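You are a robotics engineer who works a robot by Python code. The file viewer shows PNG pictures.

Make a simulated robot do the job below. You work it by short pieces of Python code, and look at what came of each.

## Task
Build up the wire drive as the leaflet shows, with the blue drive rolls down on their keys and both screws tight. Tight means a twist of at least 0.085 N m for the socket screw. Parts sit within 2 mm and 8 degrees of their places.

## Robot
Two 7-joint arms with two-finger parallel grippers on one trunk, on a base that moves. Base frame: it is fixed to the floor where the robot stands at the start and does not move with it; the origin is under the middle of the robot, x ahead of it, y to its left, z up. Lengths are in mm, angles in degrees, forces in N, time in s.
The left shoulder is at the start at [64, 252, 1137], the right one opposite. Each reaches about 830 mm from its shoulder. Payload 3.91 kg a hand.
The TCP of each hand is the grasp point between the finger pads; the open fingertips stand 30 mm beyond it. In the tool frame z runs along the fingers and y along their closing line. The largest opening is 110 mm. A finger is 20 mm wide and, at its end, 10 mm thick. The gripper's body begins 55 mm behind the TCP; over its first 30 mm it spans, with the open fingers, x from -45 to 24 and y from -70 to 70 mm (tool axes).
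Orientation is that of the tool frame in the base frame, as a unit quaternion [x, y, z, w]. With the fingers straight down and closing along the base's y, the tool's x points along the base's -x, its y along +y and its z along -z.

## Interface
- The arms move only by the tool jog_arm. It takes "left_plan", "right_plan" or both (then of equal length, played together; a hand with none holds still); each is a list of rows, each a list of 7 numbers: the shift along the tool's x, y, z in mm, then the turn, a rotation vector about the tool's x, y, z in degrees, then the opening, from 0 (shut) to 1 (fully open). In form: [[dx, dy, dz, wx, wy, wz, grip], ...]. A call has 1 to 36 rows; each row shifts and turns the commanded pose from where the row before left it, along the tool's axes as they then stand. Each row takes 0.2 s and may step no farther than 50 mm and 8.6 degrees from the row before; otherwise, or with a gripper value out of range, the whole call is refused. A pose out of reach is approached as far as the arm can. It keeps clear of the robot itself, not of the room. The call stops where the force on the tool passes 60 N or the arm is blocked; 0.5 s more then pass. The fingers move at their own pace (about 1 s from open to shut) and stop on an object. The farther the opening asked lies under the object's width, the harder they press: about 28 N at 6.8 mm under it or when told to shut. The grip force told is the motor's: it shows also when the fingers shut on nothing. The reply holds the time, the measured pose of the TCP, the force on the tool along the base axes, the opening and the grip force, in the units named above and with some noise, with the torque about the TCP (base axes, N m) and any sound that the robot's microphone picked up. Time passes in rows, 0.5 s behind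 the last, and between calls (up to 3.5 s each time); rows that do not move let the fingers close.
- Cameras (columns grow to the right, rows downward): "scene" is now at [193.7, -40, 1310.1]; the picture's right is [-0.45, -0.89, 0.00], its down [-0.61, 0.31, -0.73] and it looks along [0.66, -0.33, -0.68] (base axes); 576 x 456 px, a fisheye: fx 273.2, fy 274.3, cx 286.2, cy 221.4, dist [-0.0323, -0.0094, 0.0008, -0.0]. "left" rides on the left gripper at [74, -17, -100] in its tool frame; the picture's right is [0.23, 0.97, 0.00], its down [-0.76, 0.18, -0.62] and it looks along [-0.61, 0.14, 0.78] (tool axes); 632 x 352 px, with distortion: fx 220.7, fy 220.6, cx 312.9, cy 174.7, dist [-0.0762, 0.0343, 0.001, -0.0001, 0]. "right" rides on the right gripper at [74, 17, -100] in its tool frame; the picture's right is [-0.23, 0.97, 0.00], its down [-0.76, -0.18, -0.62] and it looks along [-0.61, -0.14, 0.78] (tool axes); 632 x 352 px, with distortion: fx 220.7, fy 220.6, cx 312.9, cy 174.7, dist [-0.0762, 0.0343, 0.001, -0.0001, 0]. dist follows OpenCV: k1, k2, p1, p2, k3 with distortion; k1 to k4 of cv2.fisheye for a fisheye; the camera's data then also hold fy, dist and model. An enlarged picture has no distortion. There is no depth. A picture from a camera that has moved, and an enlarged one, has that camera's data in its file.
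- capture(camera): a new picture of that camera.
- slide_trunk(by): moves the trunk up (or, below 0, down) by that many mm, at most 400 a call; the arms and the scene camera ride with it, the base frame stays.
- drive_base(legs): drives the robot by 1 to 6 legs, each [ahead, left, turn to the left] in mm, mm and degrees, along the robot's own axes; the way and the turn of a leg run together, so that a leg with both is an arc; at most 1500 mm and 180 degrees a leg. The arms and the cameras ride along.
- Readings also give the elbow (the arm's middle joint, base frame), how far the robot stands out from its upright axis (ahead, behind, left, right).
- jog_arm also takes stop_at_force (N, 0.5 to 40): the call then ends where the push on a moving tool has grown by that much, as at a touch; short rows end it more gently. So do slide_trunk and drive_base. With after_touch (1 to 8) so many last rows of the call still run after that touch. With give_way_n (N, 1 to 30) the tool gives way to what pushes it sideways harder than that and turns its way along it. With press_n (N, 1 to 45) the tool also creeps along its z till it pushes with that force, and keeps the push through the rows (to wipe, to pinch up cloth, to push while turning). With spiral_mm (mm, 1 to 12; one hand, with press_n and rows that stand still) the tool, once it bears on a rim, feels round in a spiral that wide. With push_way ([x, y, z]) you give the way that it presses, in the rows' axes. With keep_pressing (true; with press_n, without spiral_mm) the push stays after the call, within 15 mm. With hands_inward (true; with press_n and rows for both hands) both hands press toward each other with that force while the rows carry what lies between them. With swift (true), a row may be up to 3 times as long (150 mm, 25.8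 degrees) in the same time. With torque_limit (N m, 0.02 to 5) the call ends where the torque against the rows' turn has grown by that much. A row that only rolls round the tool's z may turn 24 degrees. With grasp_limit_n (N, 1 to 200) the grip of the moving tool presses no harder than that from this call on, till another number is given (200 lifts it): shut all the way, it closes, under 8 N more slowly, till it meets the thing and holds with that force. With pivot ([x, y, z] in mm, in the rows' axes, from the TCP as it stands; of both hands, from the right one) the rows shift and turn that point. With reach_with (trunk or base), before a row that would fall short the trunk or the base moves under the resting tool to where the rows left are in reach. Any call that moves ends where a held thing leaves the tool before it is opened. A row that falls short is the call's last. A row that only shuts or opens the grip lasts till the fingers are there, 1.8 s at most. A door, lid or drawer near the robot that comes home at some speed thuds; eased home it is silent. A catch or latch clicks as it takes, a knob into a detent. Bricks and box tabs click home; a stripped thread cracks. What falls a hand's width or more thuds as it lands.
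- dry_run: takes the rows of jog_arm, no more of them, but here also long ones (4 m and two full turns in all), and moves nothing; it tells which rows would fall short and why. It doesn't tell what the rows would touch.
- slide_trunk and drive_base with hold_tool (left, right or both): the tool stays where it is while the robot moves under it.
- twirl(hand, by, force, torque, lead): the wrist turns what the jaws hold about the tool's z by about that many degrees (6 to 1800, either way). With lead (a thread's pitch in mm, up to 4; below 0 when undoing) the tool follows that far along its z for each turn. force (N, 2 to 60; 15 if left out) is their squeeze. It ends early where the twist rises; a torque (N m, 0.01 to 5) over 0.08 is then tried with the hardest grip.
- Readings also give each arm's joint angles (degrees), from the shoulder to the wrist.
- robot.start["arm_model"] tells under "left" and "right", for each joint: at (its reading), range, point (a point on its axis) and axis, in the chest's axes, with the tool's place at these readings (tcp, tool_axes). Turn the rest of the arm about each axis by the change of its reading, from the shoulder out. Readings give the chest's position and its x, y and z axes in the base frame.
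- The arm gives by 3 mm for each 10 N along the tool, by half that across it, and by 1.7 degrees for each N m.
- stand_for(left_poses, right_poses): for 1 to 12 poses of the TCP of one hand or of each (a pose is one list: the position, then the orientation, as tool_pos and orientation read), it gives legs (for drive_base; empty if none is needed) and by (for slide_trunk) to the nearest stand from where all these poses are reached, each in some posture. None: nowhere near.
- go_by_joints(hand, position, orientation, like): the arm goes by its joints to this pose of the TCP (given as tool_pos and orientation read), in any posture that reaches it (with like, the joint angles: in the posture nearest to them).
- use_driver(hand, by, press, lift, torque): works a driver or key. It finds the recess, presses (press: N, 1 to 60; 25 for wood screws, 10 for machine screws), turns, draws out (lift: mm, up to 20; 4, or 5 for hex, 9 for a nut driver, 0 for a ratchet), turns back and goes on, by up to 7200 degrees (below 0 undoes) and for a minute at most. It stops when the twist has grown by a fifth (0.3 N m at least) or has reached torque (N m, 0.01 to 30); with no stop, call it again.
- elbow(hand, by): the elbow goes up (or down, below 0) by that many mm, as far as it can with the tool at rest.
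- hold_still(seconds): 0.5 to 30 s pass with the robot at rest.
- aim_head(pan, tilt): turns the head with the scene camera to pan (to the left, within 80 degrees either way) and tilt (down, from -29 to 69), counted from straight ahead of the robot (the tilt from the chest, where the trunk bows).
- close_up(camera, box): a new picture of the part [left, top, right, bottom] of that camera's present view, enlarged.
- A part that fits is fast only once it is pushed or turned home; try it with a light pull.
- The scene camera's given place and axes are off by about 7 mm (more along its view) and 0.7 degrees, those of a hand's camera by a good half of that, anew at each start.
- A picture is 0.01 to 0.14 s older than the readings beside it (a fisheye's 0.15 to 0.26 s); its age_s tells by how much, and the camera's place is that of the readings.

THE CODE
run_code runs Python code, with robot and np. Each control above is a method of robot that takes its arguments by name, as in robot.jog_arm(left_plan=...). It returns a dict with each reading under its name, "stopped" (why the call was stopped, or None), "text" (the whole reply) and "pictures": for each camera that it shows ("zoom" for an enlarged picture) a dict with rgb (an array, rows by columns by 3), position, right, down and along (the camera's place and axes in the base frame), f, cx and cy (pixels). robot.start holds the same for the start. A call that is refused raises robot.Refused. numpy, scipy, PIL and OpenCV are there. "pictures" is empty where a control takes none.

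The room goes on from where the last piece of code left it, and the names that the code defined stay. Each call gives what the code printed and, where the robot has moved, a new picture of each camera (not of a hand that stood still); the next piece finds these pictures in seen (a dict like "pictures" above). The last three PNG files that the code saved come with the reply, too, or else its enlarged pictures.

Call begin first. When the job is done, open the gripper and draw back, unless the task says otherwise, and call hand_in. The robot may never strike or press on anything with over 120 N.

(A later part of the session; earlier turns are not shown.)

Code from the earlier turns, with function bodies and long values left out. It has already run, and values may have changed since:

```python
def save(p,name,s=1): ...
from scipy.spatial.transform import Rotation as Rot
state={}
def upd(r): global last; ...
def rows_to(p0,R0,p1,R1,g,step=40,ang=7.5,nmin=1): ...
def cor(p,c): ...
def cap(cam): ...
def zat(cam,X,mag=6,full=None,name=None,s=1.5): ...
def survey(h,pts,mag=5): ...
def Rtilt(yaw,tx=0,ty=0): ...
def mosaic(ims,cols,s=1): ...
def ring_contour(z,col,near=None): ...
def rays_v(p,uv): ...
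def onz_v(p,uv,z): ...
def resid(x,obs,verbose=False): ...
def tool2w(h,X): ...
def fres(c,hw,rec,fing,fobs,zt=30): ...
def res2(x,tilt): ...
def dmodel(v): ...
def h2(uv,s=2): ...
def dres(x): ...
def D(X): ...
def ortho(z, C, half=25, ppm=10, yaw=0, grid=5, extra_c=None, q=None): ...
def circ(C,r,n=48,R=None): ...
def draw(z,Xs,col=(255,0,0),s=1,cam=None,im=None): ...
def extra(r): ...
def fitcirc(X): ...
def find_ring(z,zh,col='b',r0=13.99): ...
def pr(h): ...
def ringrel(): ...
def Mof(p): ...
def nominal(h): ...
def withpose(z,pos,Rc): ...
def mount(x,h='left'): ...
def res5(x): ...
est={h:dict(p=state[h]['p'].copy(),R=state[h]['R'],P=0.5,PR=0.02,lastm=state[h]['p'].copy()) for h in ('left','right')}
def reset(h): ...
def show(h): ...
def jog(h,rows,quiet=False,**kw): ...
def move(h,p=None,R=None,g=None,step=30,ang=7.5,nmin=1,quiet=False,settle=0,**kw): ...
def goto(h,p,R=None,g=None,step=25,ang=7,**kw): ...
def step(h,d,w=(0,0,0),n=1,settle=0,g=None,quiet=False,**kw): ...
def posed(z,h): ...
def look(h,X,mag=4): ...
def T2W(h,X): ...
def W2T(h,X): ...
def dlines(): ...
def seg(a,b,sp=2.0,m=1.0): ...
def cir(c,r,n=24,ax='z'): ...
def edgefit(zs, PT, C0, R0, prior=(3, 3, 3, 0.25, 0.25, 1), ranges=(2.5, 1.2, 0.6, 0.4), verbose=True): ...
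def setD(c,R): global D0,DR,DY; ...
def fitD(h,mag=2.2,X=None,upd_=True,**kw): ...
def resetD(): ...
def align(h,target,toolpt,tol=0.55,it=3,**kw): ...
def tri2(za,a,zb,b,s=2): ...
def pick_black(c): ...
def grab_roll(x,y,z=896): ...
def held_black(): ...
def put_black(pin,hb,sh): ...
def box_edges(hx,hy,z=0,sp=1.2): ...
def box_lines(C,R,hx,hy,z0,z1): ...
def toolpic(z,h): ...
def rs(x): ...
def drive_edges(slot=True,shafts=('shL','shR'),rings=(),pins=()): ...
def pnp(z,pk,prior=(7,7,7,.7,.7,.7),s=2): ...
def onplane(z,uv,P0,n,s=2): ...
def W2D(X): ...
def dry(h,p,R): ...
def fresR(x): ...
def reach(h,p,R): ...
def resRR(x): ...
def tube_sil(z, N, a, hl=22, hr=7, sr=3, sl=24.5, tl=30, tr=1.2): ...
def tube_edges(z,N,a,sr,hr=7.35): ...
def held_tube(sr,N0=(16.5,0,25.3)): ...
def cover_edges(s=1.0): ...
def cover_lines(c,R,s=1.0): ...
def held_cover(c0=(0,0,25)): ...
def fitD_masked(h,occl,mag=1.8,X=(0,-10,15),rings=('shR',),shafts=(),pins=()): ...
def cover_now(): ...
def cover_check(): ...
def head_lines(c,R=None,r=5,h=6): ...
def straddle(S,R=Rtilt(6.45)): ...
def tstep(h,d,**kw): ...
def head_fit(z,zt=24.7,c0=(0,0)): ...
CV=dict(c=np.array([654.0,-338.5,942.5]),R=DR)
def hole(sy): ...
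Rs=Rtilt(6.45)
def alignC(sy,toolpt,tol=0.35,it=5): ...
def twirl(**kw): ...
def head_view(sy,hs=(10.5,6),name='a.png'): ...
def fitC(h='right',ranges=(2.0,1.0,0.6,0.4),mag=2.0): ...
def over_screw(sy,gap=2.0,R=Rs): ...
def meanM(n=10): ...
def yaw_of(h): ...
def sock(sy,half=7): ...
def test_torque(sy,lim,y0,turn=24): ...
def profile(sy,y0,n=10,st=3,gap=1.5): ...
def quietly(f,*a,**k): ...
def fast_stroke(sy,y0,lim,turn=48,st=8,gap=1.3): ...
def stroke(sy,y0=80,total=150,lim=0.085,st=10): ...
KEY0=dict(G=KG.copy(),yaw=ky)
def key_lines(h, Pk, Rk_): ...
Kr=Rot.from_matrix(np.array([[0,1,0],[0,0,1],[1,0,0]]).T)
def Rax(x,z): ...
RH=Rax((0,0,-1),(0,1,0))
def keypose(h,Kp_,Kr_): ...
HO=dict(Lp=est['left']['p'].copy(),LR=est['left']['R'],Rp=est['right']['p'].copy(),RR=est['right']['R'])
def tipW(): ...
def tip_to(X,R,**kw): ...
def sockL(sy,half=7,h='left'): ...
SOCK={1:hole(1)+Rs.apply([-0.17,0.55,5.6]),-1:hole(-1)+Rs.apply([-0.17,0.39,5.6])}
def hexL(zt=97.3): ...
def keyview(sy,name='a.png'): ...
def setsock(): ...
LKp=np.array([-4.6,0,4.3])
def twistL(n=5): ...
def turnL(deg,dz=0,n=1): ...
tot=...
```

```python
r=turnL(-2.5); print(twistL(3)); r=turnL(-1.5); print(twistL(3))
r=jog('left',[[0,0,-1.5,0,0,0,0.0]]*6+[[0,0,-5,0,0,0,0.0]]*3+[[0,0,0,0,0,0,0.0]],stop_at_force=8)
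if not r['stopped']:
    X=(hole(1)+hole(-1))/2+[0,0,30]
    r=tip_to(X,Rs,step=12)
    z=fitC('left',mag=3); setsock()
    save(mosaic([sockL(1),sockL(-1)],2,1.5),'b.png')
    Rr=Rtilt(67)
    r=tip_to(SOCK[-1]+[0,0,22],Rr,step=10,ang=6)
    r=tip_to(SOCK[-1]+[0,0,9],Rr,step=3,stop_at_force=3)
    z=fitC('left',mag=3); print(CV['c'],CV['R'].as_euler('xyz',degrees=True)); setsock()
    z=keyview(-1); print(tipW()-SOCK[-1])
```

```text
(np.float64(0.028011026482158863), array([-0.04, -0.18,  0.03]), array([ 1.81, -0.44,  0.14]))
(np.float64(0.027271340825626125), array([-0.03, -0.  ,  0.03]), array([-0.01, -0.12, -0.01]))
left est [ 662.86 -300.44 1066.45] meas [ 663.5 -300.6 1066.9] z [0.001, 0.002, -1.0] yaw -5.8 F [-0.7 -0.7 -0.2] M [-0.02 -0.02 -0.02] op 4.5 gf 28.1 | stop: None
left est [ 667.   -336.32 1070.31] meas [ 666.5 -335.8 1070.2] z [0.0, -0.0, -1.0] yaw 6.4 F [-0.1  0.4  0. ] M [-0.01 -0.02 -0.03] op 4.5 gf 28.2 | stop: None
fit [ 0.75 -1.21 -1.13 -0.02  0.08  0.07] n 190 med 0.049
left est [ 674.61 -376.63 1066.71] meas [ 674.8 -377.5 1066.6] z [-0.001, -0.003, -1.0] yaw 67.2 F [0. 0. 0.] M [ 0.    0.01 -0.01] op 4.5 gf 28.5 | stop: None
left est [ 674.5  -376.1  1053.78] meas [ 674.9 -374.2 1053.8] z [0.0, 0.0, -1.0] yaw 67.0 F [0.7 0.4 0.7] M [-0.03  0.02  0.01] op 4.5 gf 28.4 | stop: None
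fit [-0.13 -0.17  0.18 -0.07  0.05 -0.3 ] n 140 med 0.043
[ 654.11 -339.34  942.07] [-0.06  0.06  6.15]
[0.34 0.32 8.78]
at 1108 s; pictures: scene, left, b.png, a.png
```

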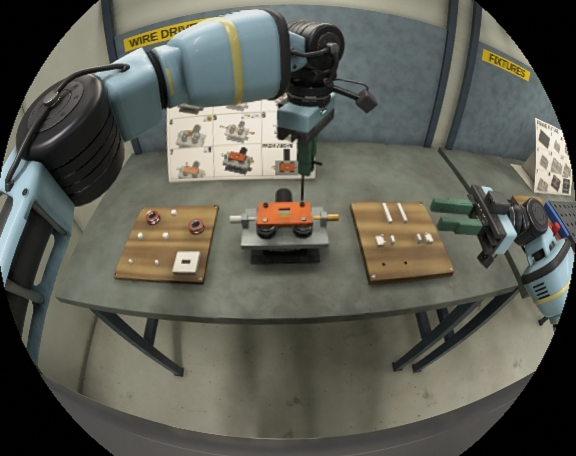

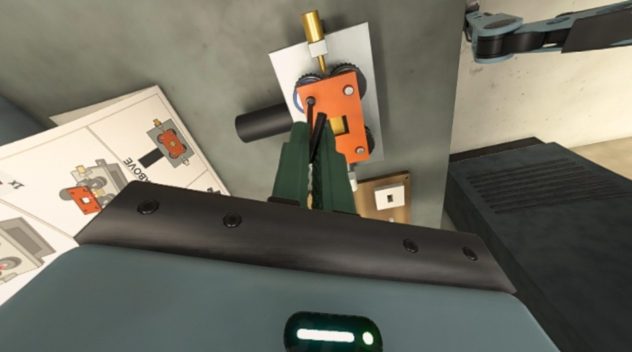

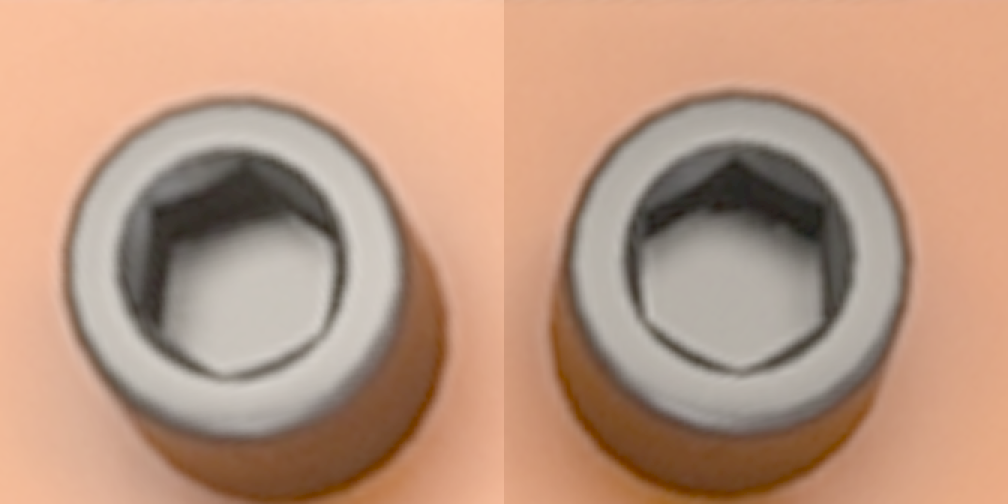

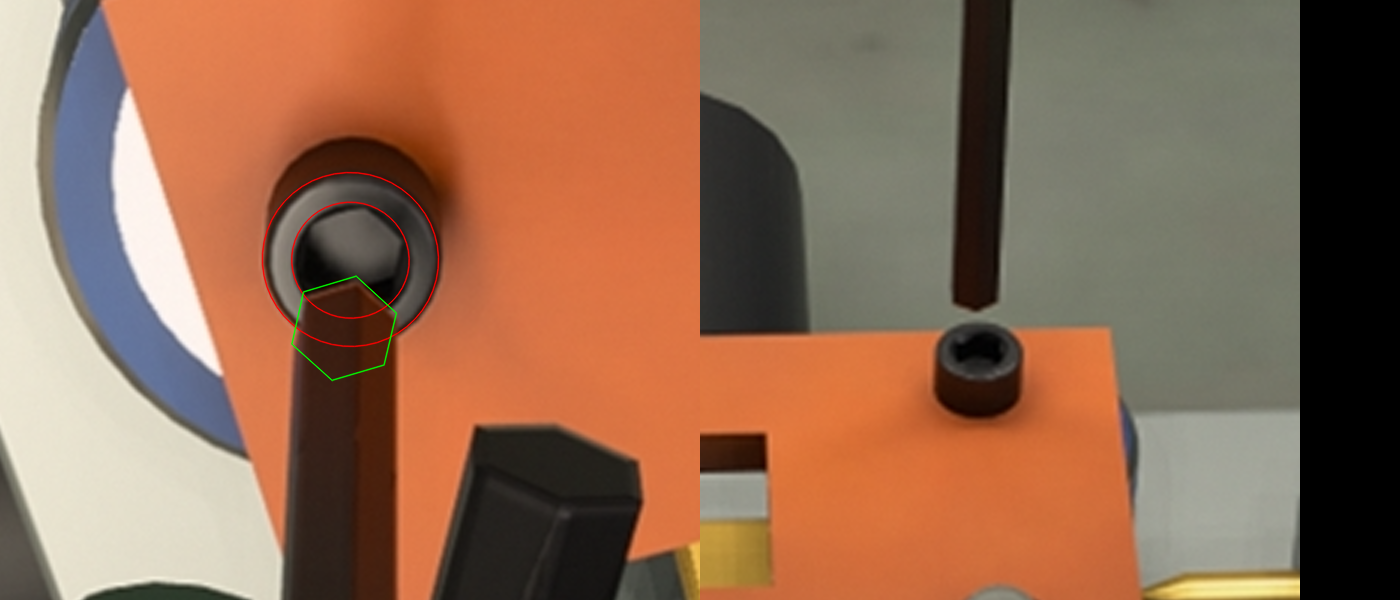

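```python
SOCK[-1]=SOCK[-1]+[-0.1,-0.2,0]
r=tip_to(SOCK[-1]+[0,0,2.5],Rr,step=2,stop_at_force=3)
r=jog('left',[[0,0,1,0,0,0,0.0]]*9,stop_at_force=3)
z=keyview(-1); d=tipW()-SOCK[-1]; print(d)
if d[2]<-1.3:
    r=jog('left',[[0,0,0.4,0,0,0,0.0],[0,0,0,0,0,0,0.0]],quiet=True)
    print('base',twistL(5)); tot=0
    for i in range(12):
        r=turnL(2.5); tot+=2.5; t,M,F=twistL(5)
        print(tot,'yaw %.1f twist %.3f'%(yaw_of('left'),t),M.round(2),F.round(1),state['left']['op'],r['stopped'])
        if t>0.195 or r['stopped']: break
    print('loaded',twistL(6))
    z=keyview(-1,'b.png')
```

```text
left est [ 674.21 -376.56 1047.23] meas [ 674.8 -376.3 1046.2] z [-0.001, 0.0, -1.0] yaw 67.1 F [-1.   0.2 -0.7] M [ 0.02  0.   -0.02] op 4.5 gf 27.6 | stop: None
left est [ 673.5 -377.1 1044.5] meas [ 673.5 -377.1 1044.5] z [0.002, 0.004, -1.0] yaw 67.0 F [0.  0.6 0.5] M [0.04 0.02 0.02] op 4.5 gf 27.8 | stop: stopped in row 5 (left hand): the force on the tool changed by as much as was asked; the commanded pose now lies on the row's line, as far along as the tool got
    ["stopped in row 5 (left hand): the force on the tool changed by as much as was asked; the commanded pose now lies on the row's line, as far along as the tool got"]
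[-0.34 -0.1  -0.47]
at 1111 s; pictures: scene, left, a.png
```

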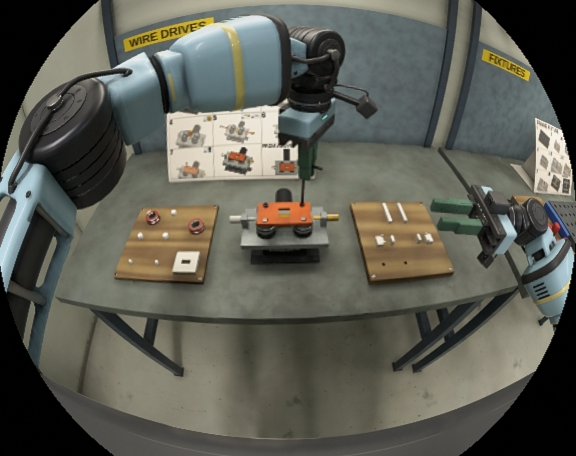

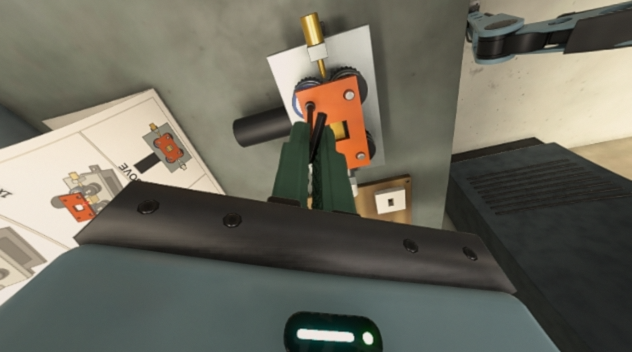

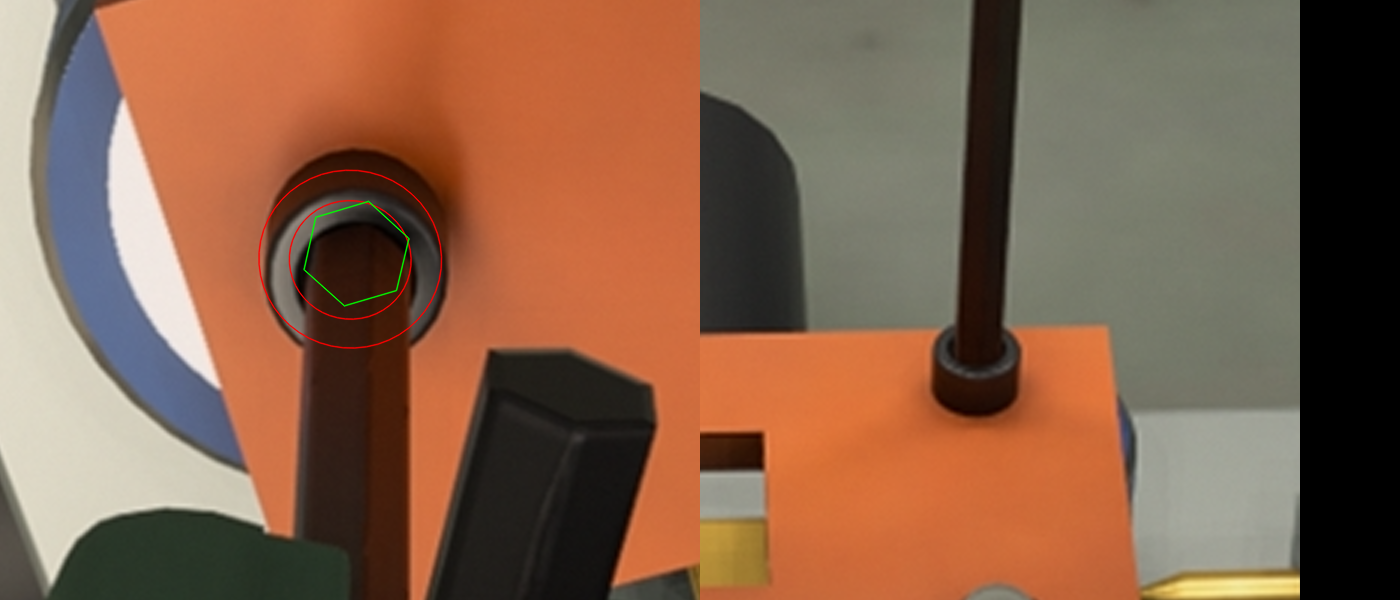

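```python
for i in range(4):
    r=jog('left',[[0,0,0.5,0,0,0,0.0]]+[[0,0,0,0,0,0,0.0]]*3)
    if last['left_mean force'][2]>4: break
z=keyview(-1)
```

```text
left est [ 673.5 -377.1 1044. ] meas [ 673.5 -377.  1044.7] z [0.002, 0.004, -1.0] yaw 67.0 F [-0.2  -0.01 -0.07] M [0.   0.02 0.01] op 4.5 gf 27.8 | stop: None
left est [ 673.5 -377.1 1043.5] meas [ 673.5 -377.  1044.2] z [0.002, 0.004, -1.0] yaw 67.0 F [ 0.04  0.88 -0.23] M [ 0.16 -0.04  0.  ] op 4.5 gf 27.8 | stop: None
left est [ 674.27 -376.79 1043.05] meas [ 675.  -376.5 1043.1] z [0.003, 0.001, -1.0] yaw 66.7 F [0.26 0.92 0.32] M [ 0.07 -0.02  0.02] op 4.5 gf 28.0 | stop: None
left est [ 674.27 -376.79 1042.55] meas [ 675.  -376.4 1043. ] z [0.003, 0.001, -1.0] yaw 66.7 F [0.53 0.85 0.25] M [ 0.06 -0.02 -0.02] op 4.5 gf 27.6 | stop: None
at 1115 s; pictures: scene, a.png
```

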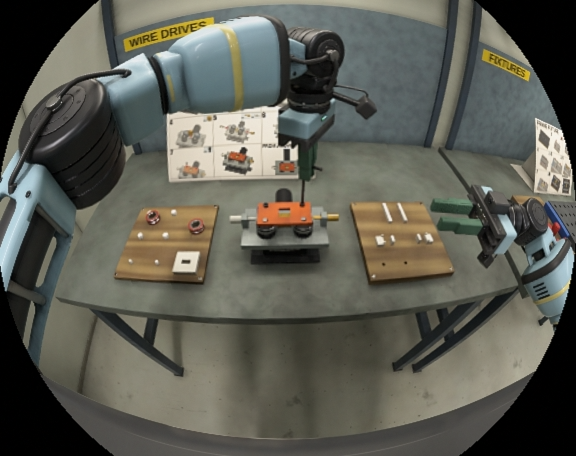

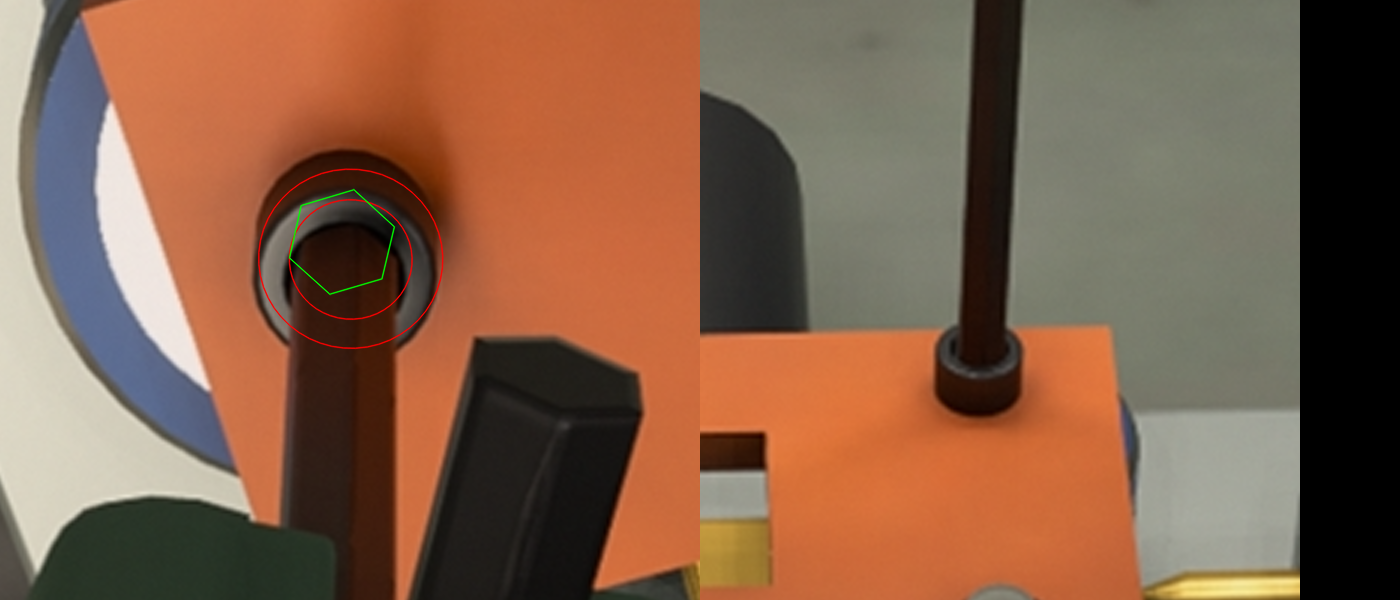

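```python
r=step('left',[0.1,0.4,-0.6],settle=3)
print('base',twistL(5)); tot=0
for i in range(12):
    r=turnL(2.5); tot+=2.5; t,M,F=twistL(5)
    print(tot,'yaw %.1f twist %.3f'%(yaw_of('left'),t),M.round(2),F.round(1),state['left']['op'],r['stopped'])
    if t>0.195 or r['stopped']: break
print('loaded',twistL(6))
z=keyview(-1)
```

```text
left est [ 674.1  -376.18 1041.62] meas [ 673.6 -375.8 1041. ] z [0.003, -0.0, -1.0] yaw 66.7 F [0.14 0.37 0.68] M [ 0.04 -0.03 -0.01] op 4.5 gf 28.0 | stop: None
base (np.float64(-0.006129836233670805), array([ 0.03, -0.02, -0.01]), array([0.12, 0.29, 0.91]))
2.5 yaw 64.2 twist 0.002 [0.02 0.02 0.  ] [0.1 0.3 0.2] 4.5 None
5.0 yaw 61.7 twist 0.010 [0.03 0.04 0.01] [-0.3  0.3 -0.1] 4.5 None
7.5 yaw 59.2 twist 0.084 [-0.01  0.04  0.09] [-0.5  0.6 -0. ] 4.5 None
10.0 yaw 57.1 twist 0.182 [-0.01  0.07  0.19] [-0.4  0.7  0.1] 4.5 None
12.5 yaw 54.7 twist 0.203 [0.11 0.04 0.21] [-0.2  2.1 -0. ] 4.5 None
loaded (np.float64(0.18223801801265516), array([0.12, 0.04, 0.19]), array([-0.06,  2.45,  0.2 ]))
at 1137 s; pictures: scene, left, a.png
```

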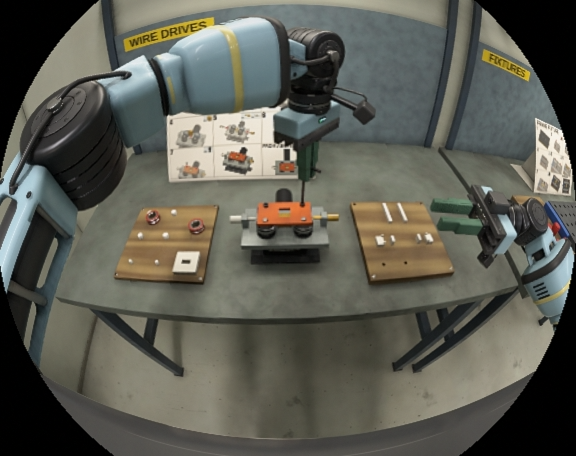

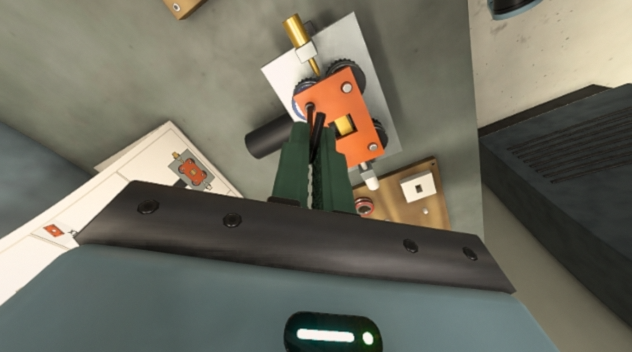

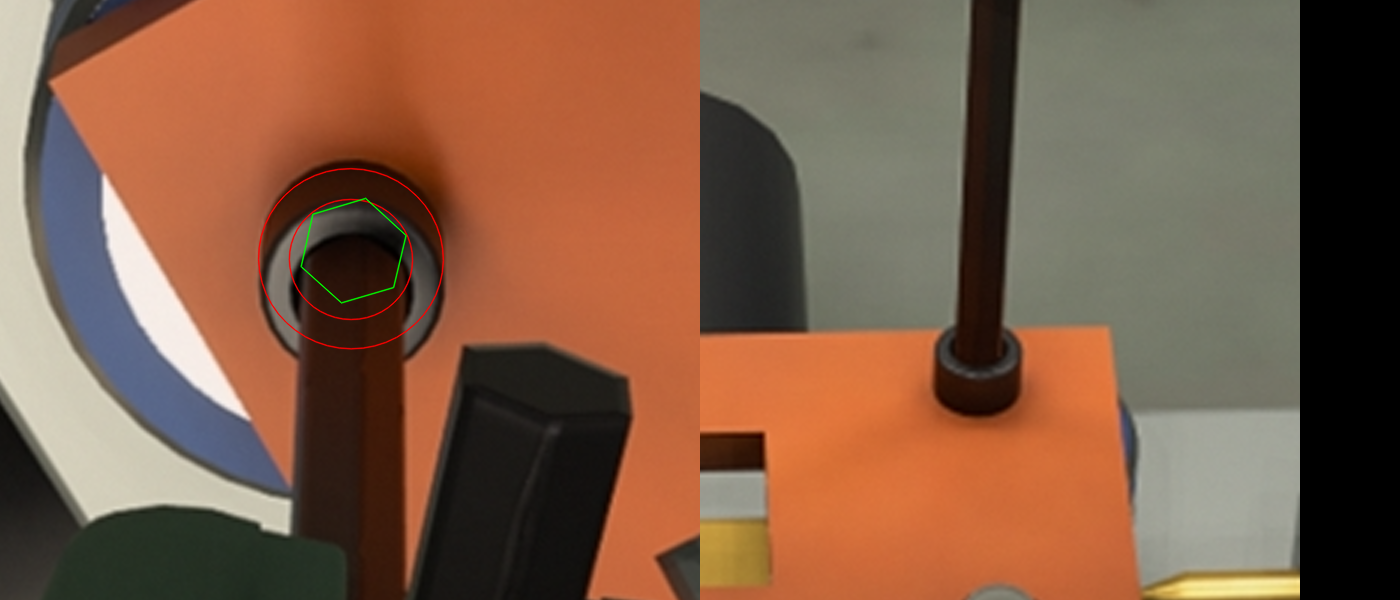

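```python
r=turnL(-3); print(twistL(3)); r=turnL(-3); print(twistL(3))
r=jog('left',[[0,0,-1.5,0,0,0,0.0]]*6+[[0,0,-5,0,0,0,0.0]]*4+[[0,0,0,0,0,0,0.0]],stop_at_force=8)
if not r['stopped']:
    X=(hole(1)+hole(-1))/2+[0,0,35]
    r=tip_to(X,Rs,step=12)
    z=fitC('left',mag=3); setsock(); print(CV['c'],CV['R'].as_euler('xyz',degrees=True))
    save(z,'a.png',2)
    save(mosaic([sockL(1),sockL(-1)],2,1.5),'b.png')
    r=goto('left',HO['Lp'],HO['LR'],step=15)
```

```text
(np.float64(0.03542607780133346), array([-0.02,  0.03,  0.04]), array([-0.31, -0.03,  0.03]))
(np.float64(0.002060414091871463), array([-0.02,  0.05,  0.  ]), array([-0.36, -0.12,  0.21]))
left est [ 673.63 -375.79 1071.51] meas [ 673.2 -376.  1071.6] z [-0.0, -0.0, -1.0] yaw 60.3 F [ 0.2 -0.1  0.3] M [ 0.    0.01 -0.04] op 4.5 gf 28.1 | stop: None
left est [ 667.76 -338.16 1074.3 ] meas [ 668.  -338.8 1074.2] z [-0.003, 0.002, -1.0] yaw 6.6 F [-0.5 -0.4  0.1] M [-0.02  0.03  0.  ] op 4.5 gf 27.7 | stop: None
fit [ 0.56  1.08 -0.44  0.03  0.05 -0.35] n 194 med 0.05
[ 654.67 -338.26  941.64] [0.03 0.05 6.1 ]
left est [ 555.04 -341.95 1099.8 ] meas [ 554.6 -340.8 1100.3] z [0.002, 0.001, -1.0] yaw 0.2 F [ 0.2 -0.1 -0.3] M [ 0.   -0.02 -0.02] op 4.5 gf 27.6 | stop: None
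at 1149 s; pictures: scene, left, a.png, b.png
```

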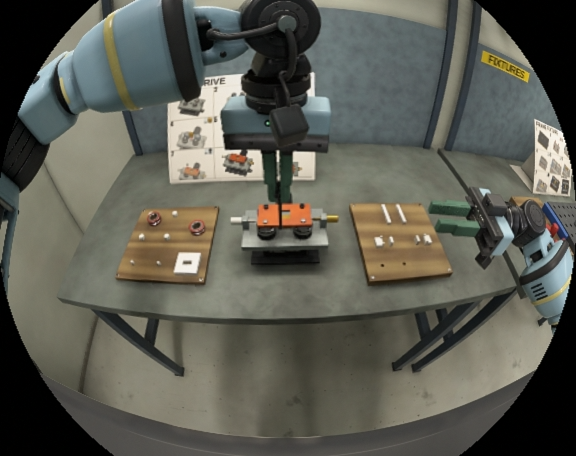

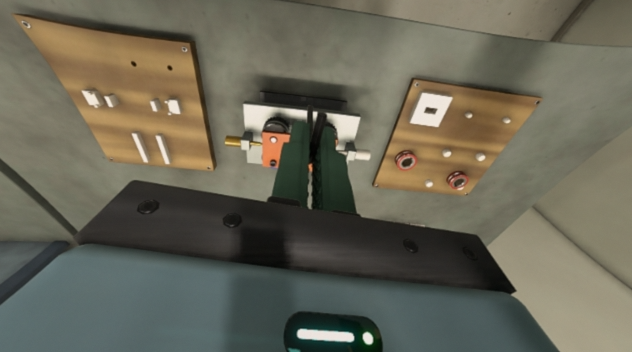

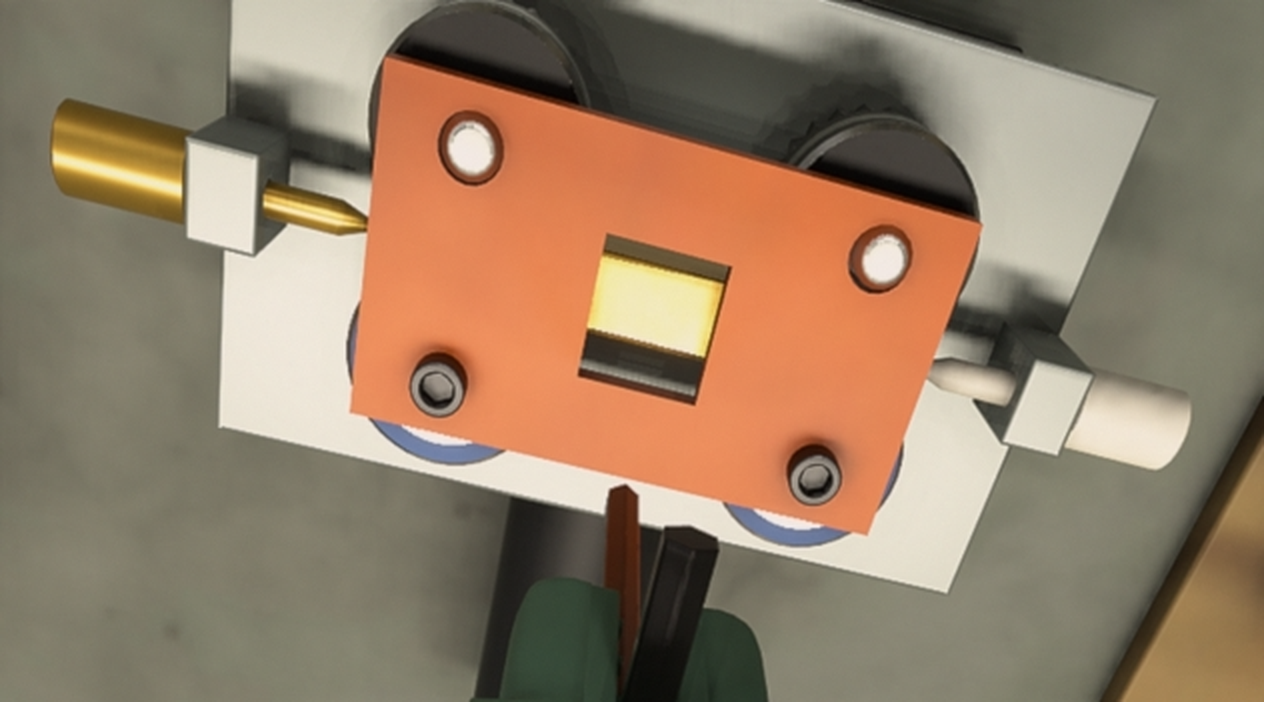

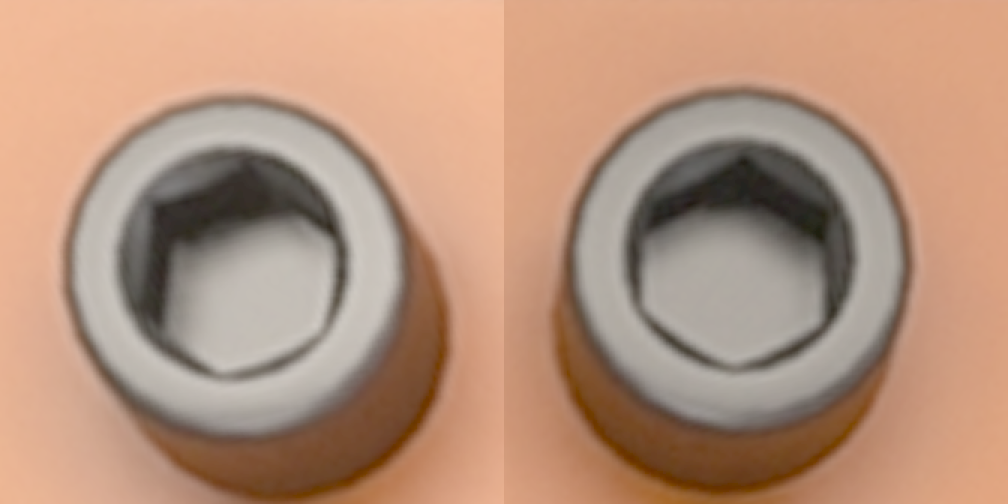

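```python
LKr=Rot.from_euler('y',-0.35,degrees=True)
Kp2=np.array([-50.9,0,26.8])
Pk,Rk=keypose('left',LKp,LKr)
RR=Rk*Kr.inv(); PR=Pk-RR.apply(Kp2); print(PR,HO['Rp'])
reset('right')
r=goto('right',PR+[0,-45,0],RR,g=0.2,step=18)
r=goto('right',PR,RR,step=4,stop_at_force=3)
z=look('left',Pk+Rk.apply([5,0,45]),4)
save(draw(z,key_lines('left',Pk,Rk)+[np.array([T2W('right',[10*a,b,30]) for a,b in((-1,10),(1,10),(1,20),(-1,20),(-1,10))])],s=2),'a.png')
z2=look('right',T2W('right',[-5,0,28]),2.2); save(draw(z2,key_lines('right',T2W('right',Kp2),est['right']['R']*Kr),s=2),'b.png')
print(W2T('right',Pk))
```

```text
[ 560.2  -368.65 1044.58] [ 559.75 -369.79 1044.75]
right est [ 559.74 -413.72 1044.76] meas [ 559.1 -413.8 1045. ] z [-0.002, 1.0, 0.003] yaw 90.1 F [-0.8 -0.5  0.5] M [0.04 0.   0.  ] op 21.7 gf 0.1 | stop: None
right est [ 560.12 -368.56 1044.96] meas [ 559.9 -368.3 1046. ] z [-0.006, 1.0, 0.002] yaw 90.4 F [-0.4 -0.8  0.4] M [-0.02 -0.01  0.  ] op 21.7 gf 0.1 | stop: None
[-50.52  -0.19  26.72]
at 1155 s; pictures: scene, right, a.png, b.png
```

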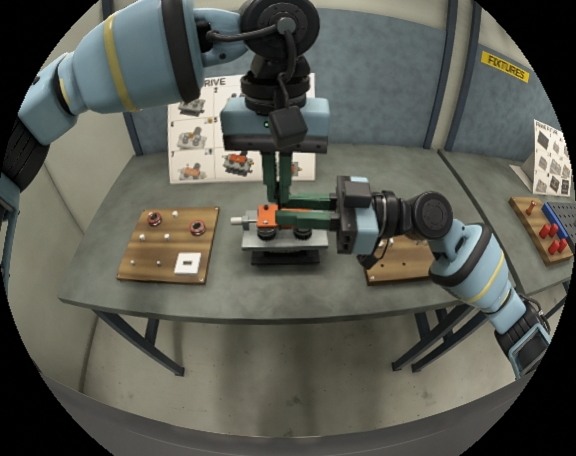

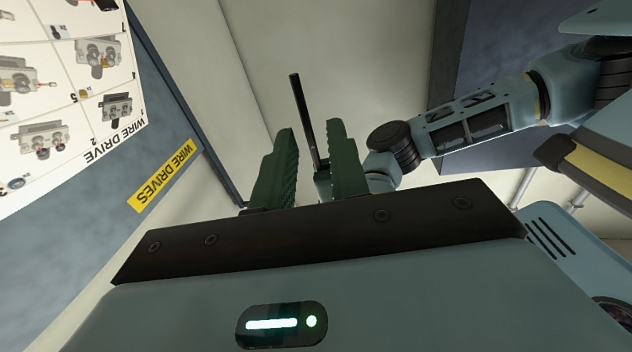

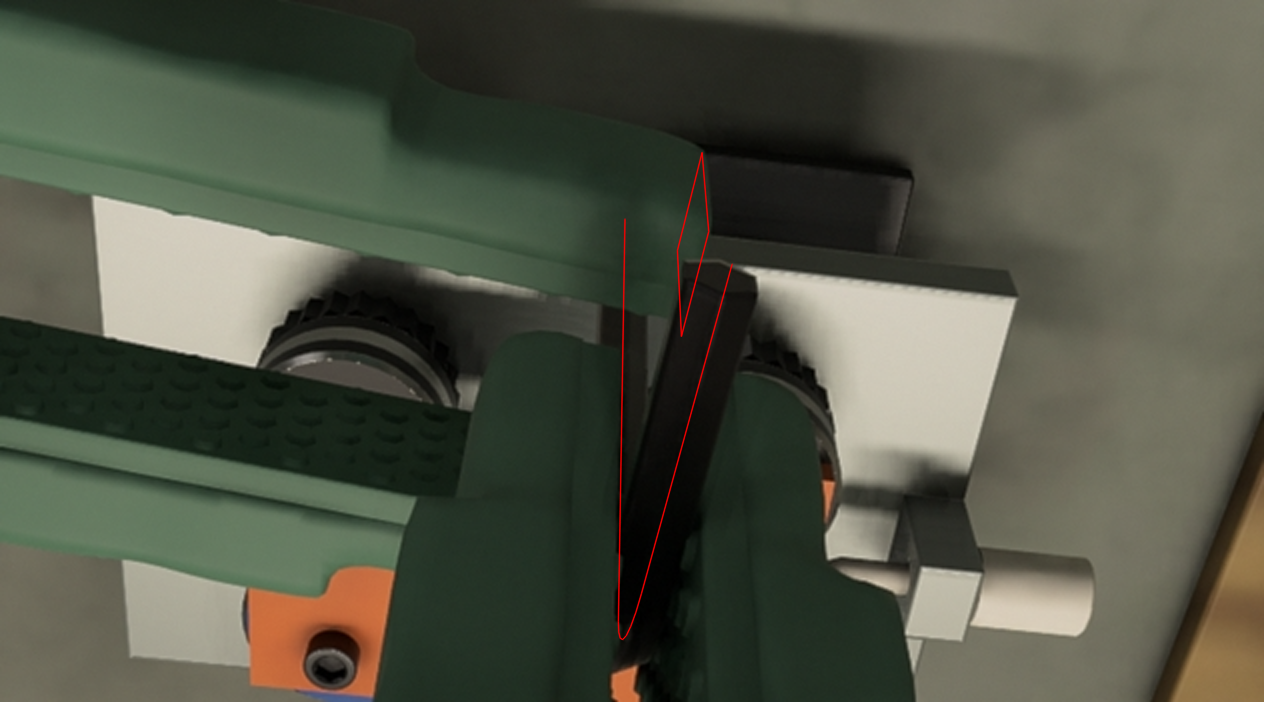

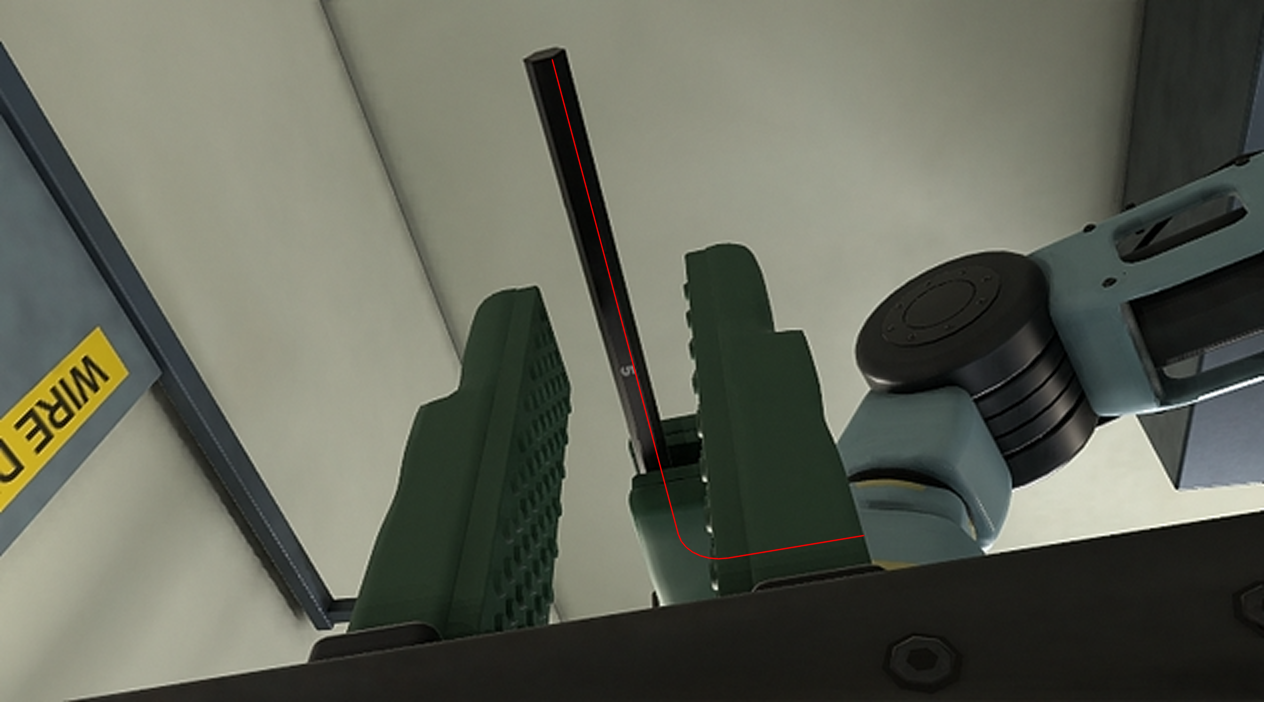

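```python
r=tstep('right',[0,-0.7,0],settle=1,g=0.12)
r=jog('right',[[0,0,0,0,0,0,0.0]]*4); show('left')
Pk,Rk=keypose('left',LKp,LKr)
z=look('left',Pk+Rk.apply([5,0,45]),4)
save(draw(z,key_lines('left',Pk,Rk),s=2),'a.png')
z2=look('right',T2W('right',[-5,0,28]),2.2); save(draw(z2,key_lines('right',T2W('right',Kp2),est['right']['R']*Kr),s=2),'b.png')
```

```text
right est [ 560.82 -368.56 1044.96] meas [ 560.  -368.2 1045.8] z [-0.006, 1.0, 0.002] yaw 90.4 F [ 0.3 -0.4  0.1] M [ 0.01 -0.02  0.02] op 13.7 gf 0.0 | stop: None
right est [ 560.82 -368.56 1044.96] meas [ 560.  -368.2 1045.9] z [-0.006, 1.0, 0.002] yaw 90.4 F [ 0.   -0.07 -0.25] M [-0.04 -0.09  0.01] op 4.6 gf 27.9 | stop: None
left est [ 555.04 -341.95 1099.8 ] meas [ 554.6 -340.7 1100.3] z [0.002, 0.001, -1.0] yaw 0.2 F [-0.11  0.08 -0.25] M [-0.01  0.08 -0.03] op 4.5 gf 28.1 | stop: None
at 1157 s; pictures: scene, right, a.png, b.png
```

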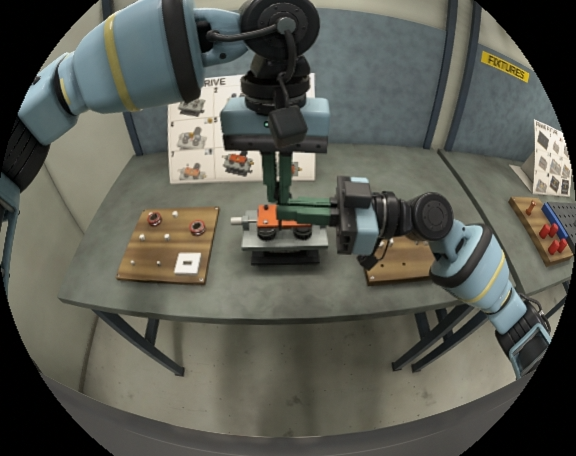

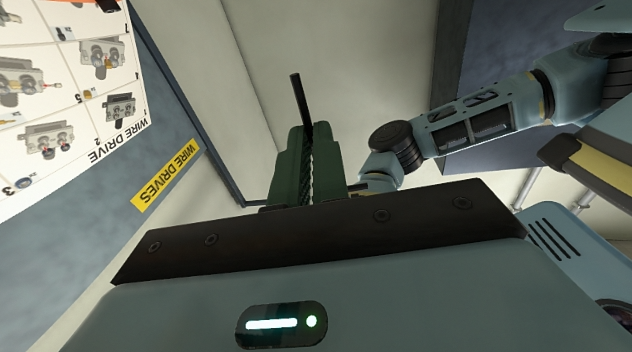

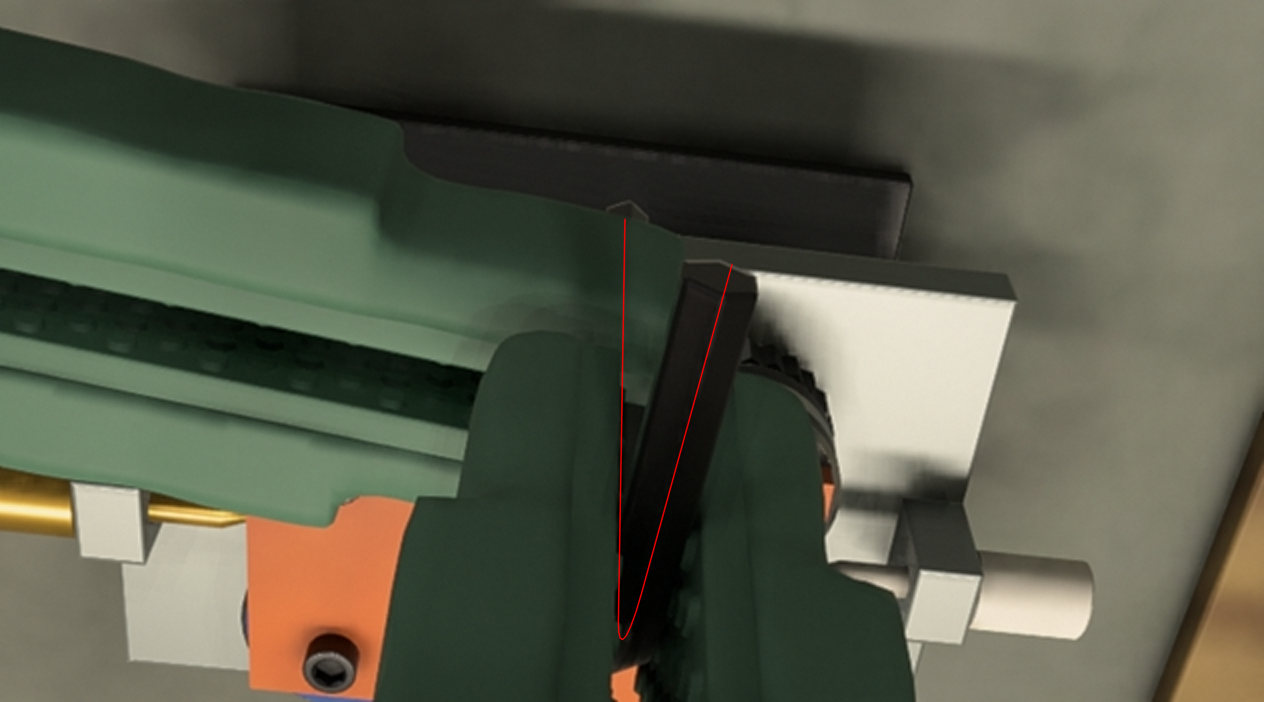

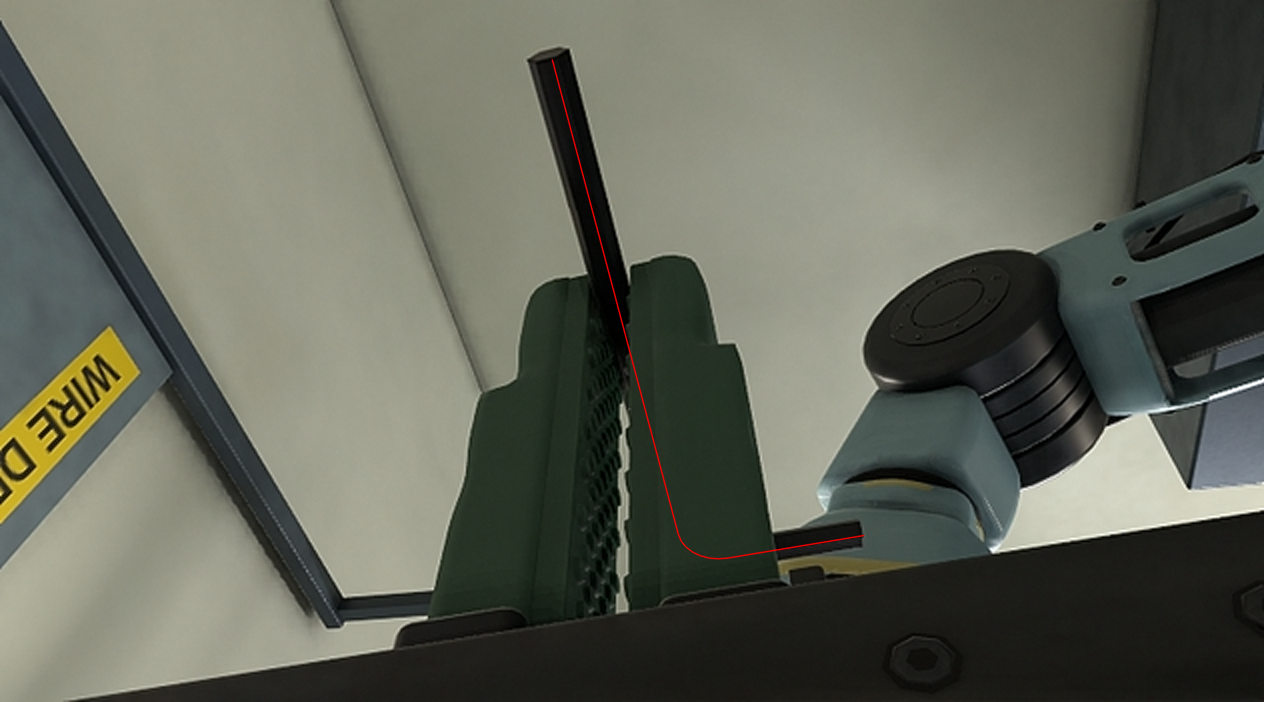

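```python
r=jog('left',[[0,0,0,0,0,0,0.3]]*3); show('right')
z2=look('right',T2W('right',[-5,0,28]),2.2); save(draw(z2,key_lines('right',T2W('right',Kp2),est['right']['R']*Kr),s=2),'b.png')
if state['right']['op']>3.5:
    r=move('left',est['left']['p']+[0,0,55],step=8,stop_at_force=4)
```

```text
left est [ 555.04 -341.95 1099.8 ] meas [ 554.7 -340.7 1100.3] z [0.002, 0.001, -1.0] yaw 0.2 F [ 0.18  0.07 -0.15] M [ 0.03 -0.02 -0.02] op 32.7 gf 0.0 | stop: None
right est [ 560.82 -368.56 1044.96] meas [ 560.  -368.2 1045.8] z [-0.006, 1.0, 0.002] yaw 90.4 F [-0.14  0.12 -0.03] M [-0.01 -0.02 -0.02] op 4.6 gf 28.4 | stop: None
left est [ 554.83 -342.19 1154.97] meas [ 554.4 -342.7 1155.3] z [0.002, 0.001, -1.0] yaw 0.2 F [ 0.3  0.2 -0.2] M [ 0.01 -0.01  0.05] op 32.7 gf 0.0 | stop: None
at 1161 s; pictures: scene, right, left, b.png
```

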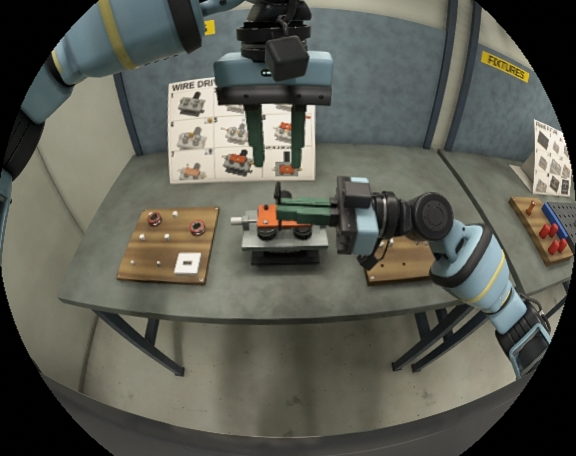

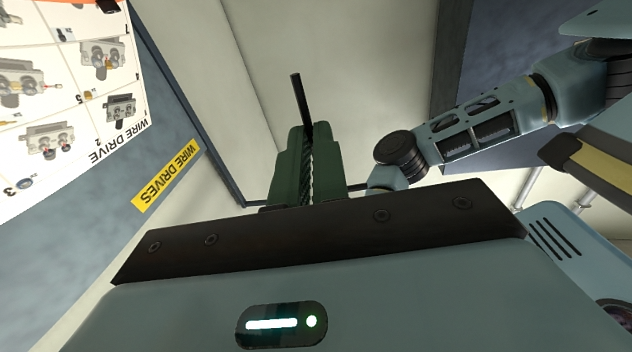

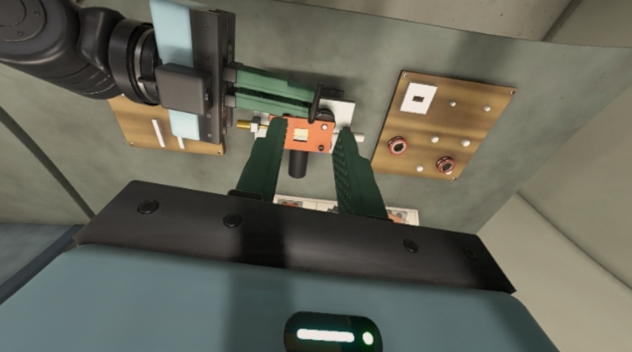

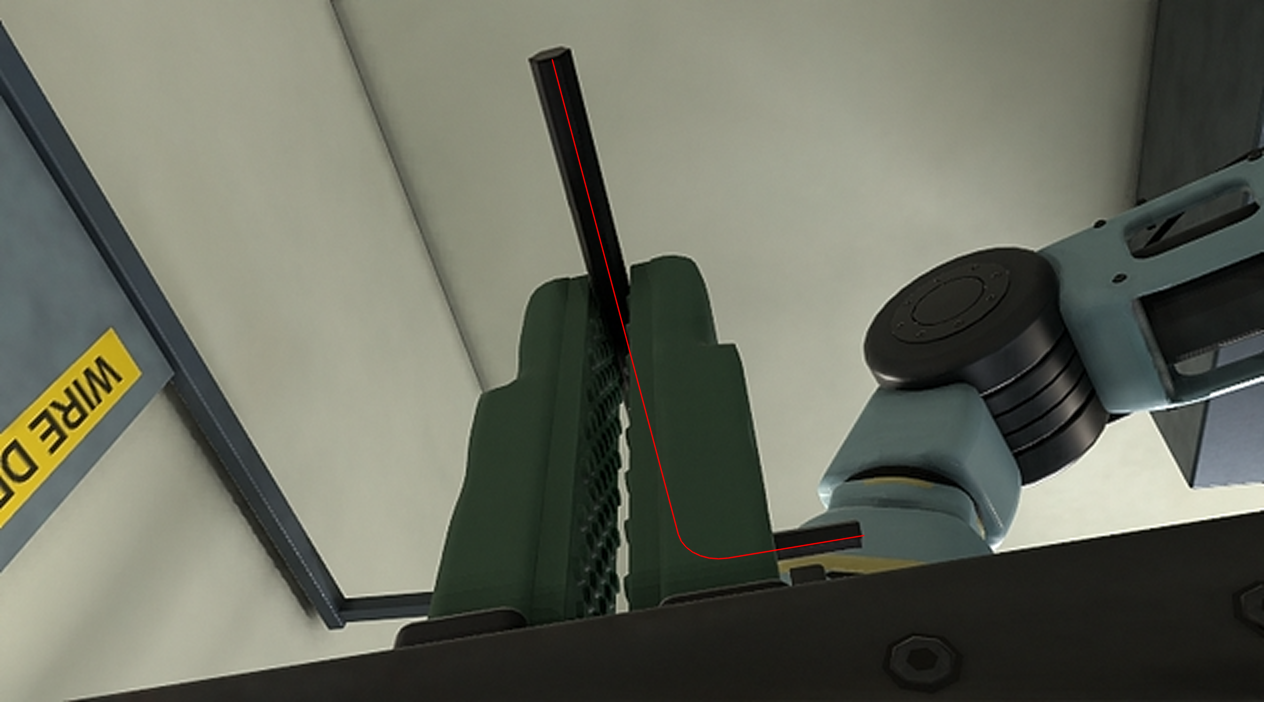

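```python
r=move('left',np.array([540,-150,1150.]),step=25,quiet=True)
r=move('left',np.array([530,-50,1080.]),Rs,g=1.0,step=25); print(state['left']['el'])
r=move('right',np.array([560,-560,1050.]),RH,step=15)
print(state['right']['q'],state['right']['el'])
if reach('right',np.array([590,-620,1050.]),KEY0['grip_R']):
    r=move('right',np.array([590,-620,1050.]),KEY0['grip_R'],step=10,ang=4,settle=1)
print(state['right']['q'],state['right']['el'])
z2=look('right',T2W('right',[-5,0,28]),2.2); save(draw(z2,key_lines('right',T2W('right',Kp2),est['right']['R']*Kr),s=2),'b.png')
print(reach('right',KEY0['grip_p'],KEY0['grip_R']))
```

```text
left est [ 529.65  -49.59 1080.  ] meas [ 529.4  -49.3 1080. ] z [-0.0, 0.003, -1.0] yaw 6.4 F [-0.2 -1.1  0. ] M [ 0.02 -0.03  0.02] op 110.0 gf 0.0 | stop: None
[292.6, 136.0, 1207.4]
right est [ 560.13 -558.38 1050.71] meas [ 560.2 -557.5 1051.1] z [0.001, 1.0, -0.001] yaw 90.0 F [ 0.4 -0.4 -0.7] M [-0.01  0.02  0.02] op 4.6 gf 27.8 | stop: None
[50.7, 54.7, -20.2, 110.5, 139.7, -56.7, -68.2] [301.9, -899.5, 973.3]
right est [ 588.58 -621.   1051.08] meas [ 588.3 -621.2 1051.3] z [0.003, -0.006, -1.0] yaw -12.3 F [ 0.   0.8 -0.1] M [ 0.04  0.01 -0.01] op 4.6 gf 28.0 | stop: None
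[111.0, 50.2, -65.6, 106.8, 92.3, -110.6, 74.0] [428.7, -857.2, 1130.0]
True
at 1174 s; pictures: scene, right, left, b.png
```

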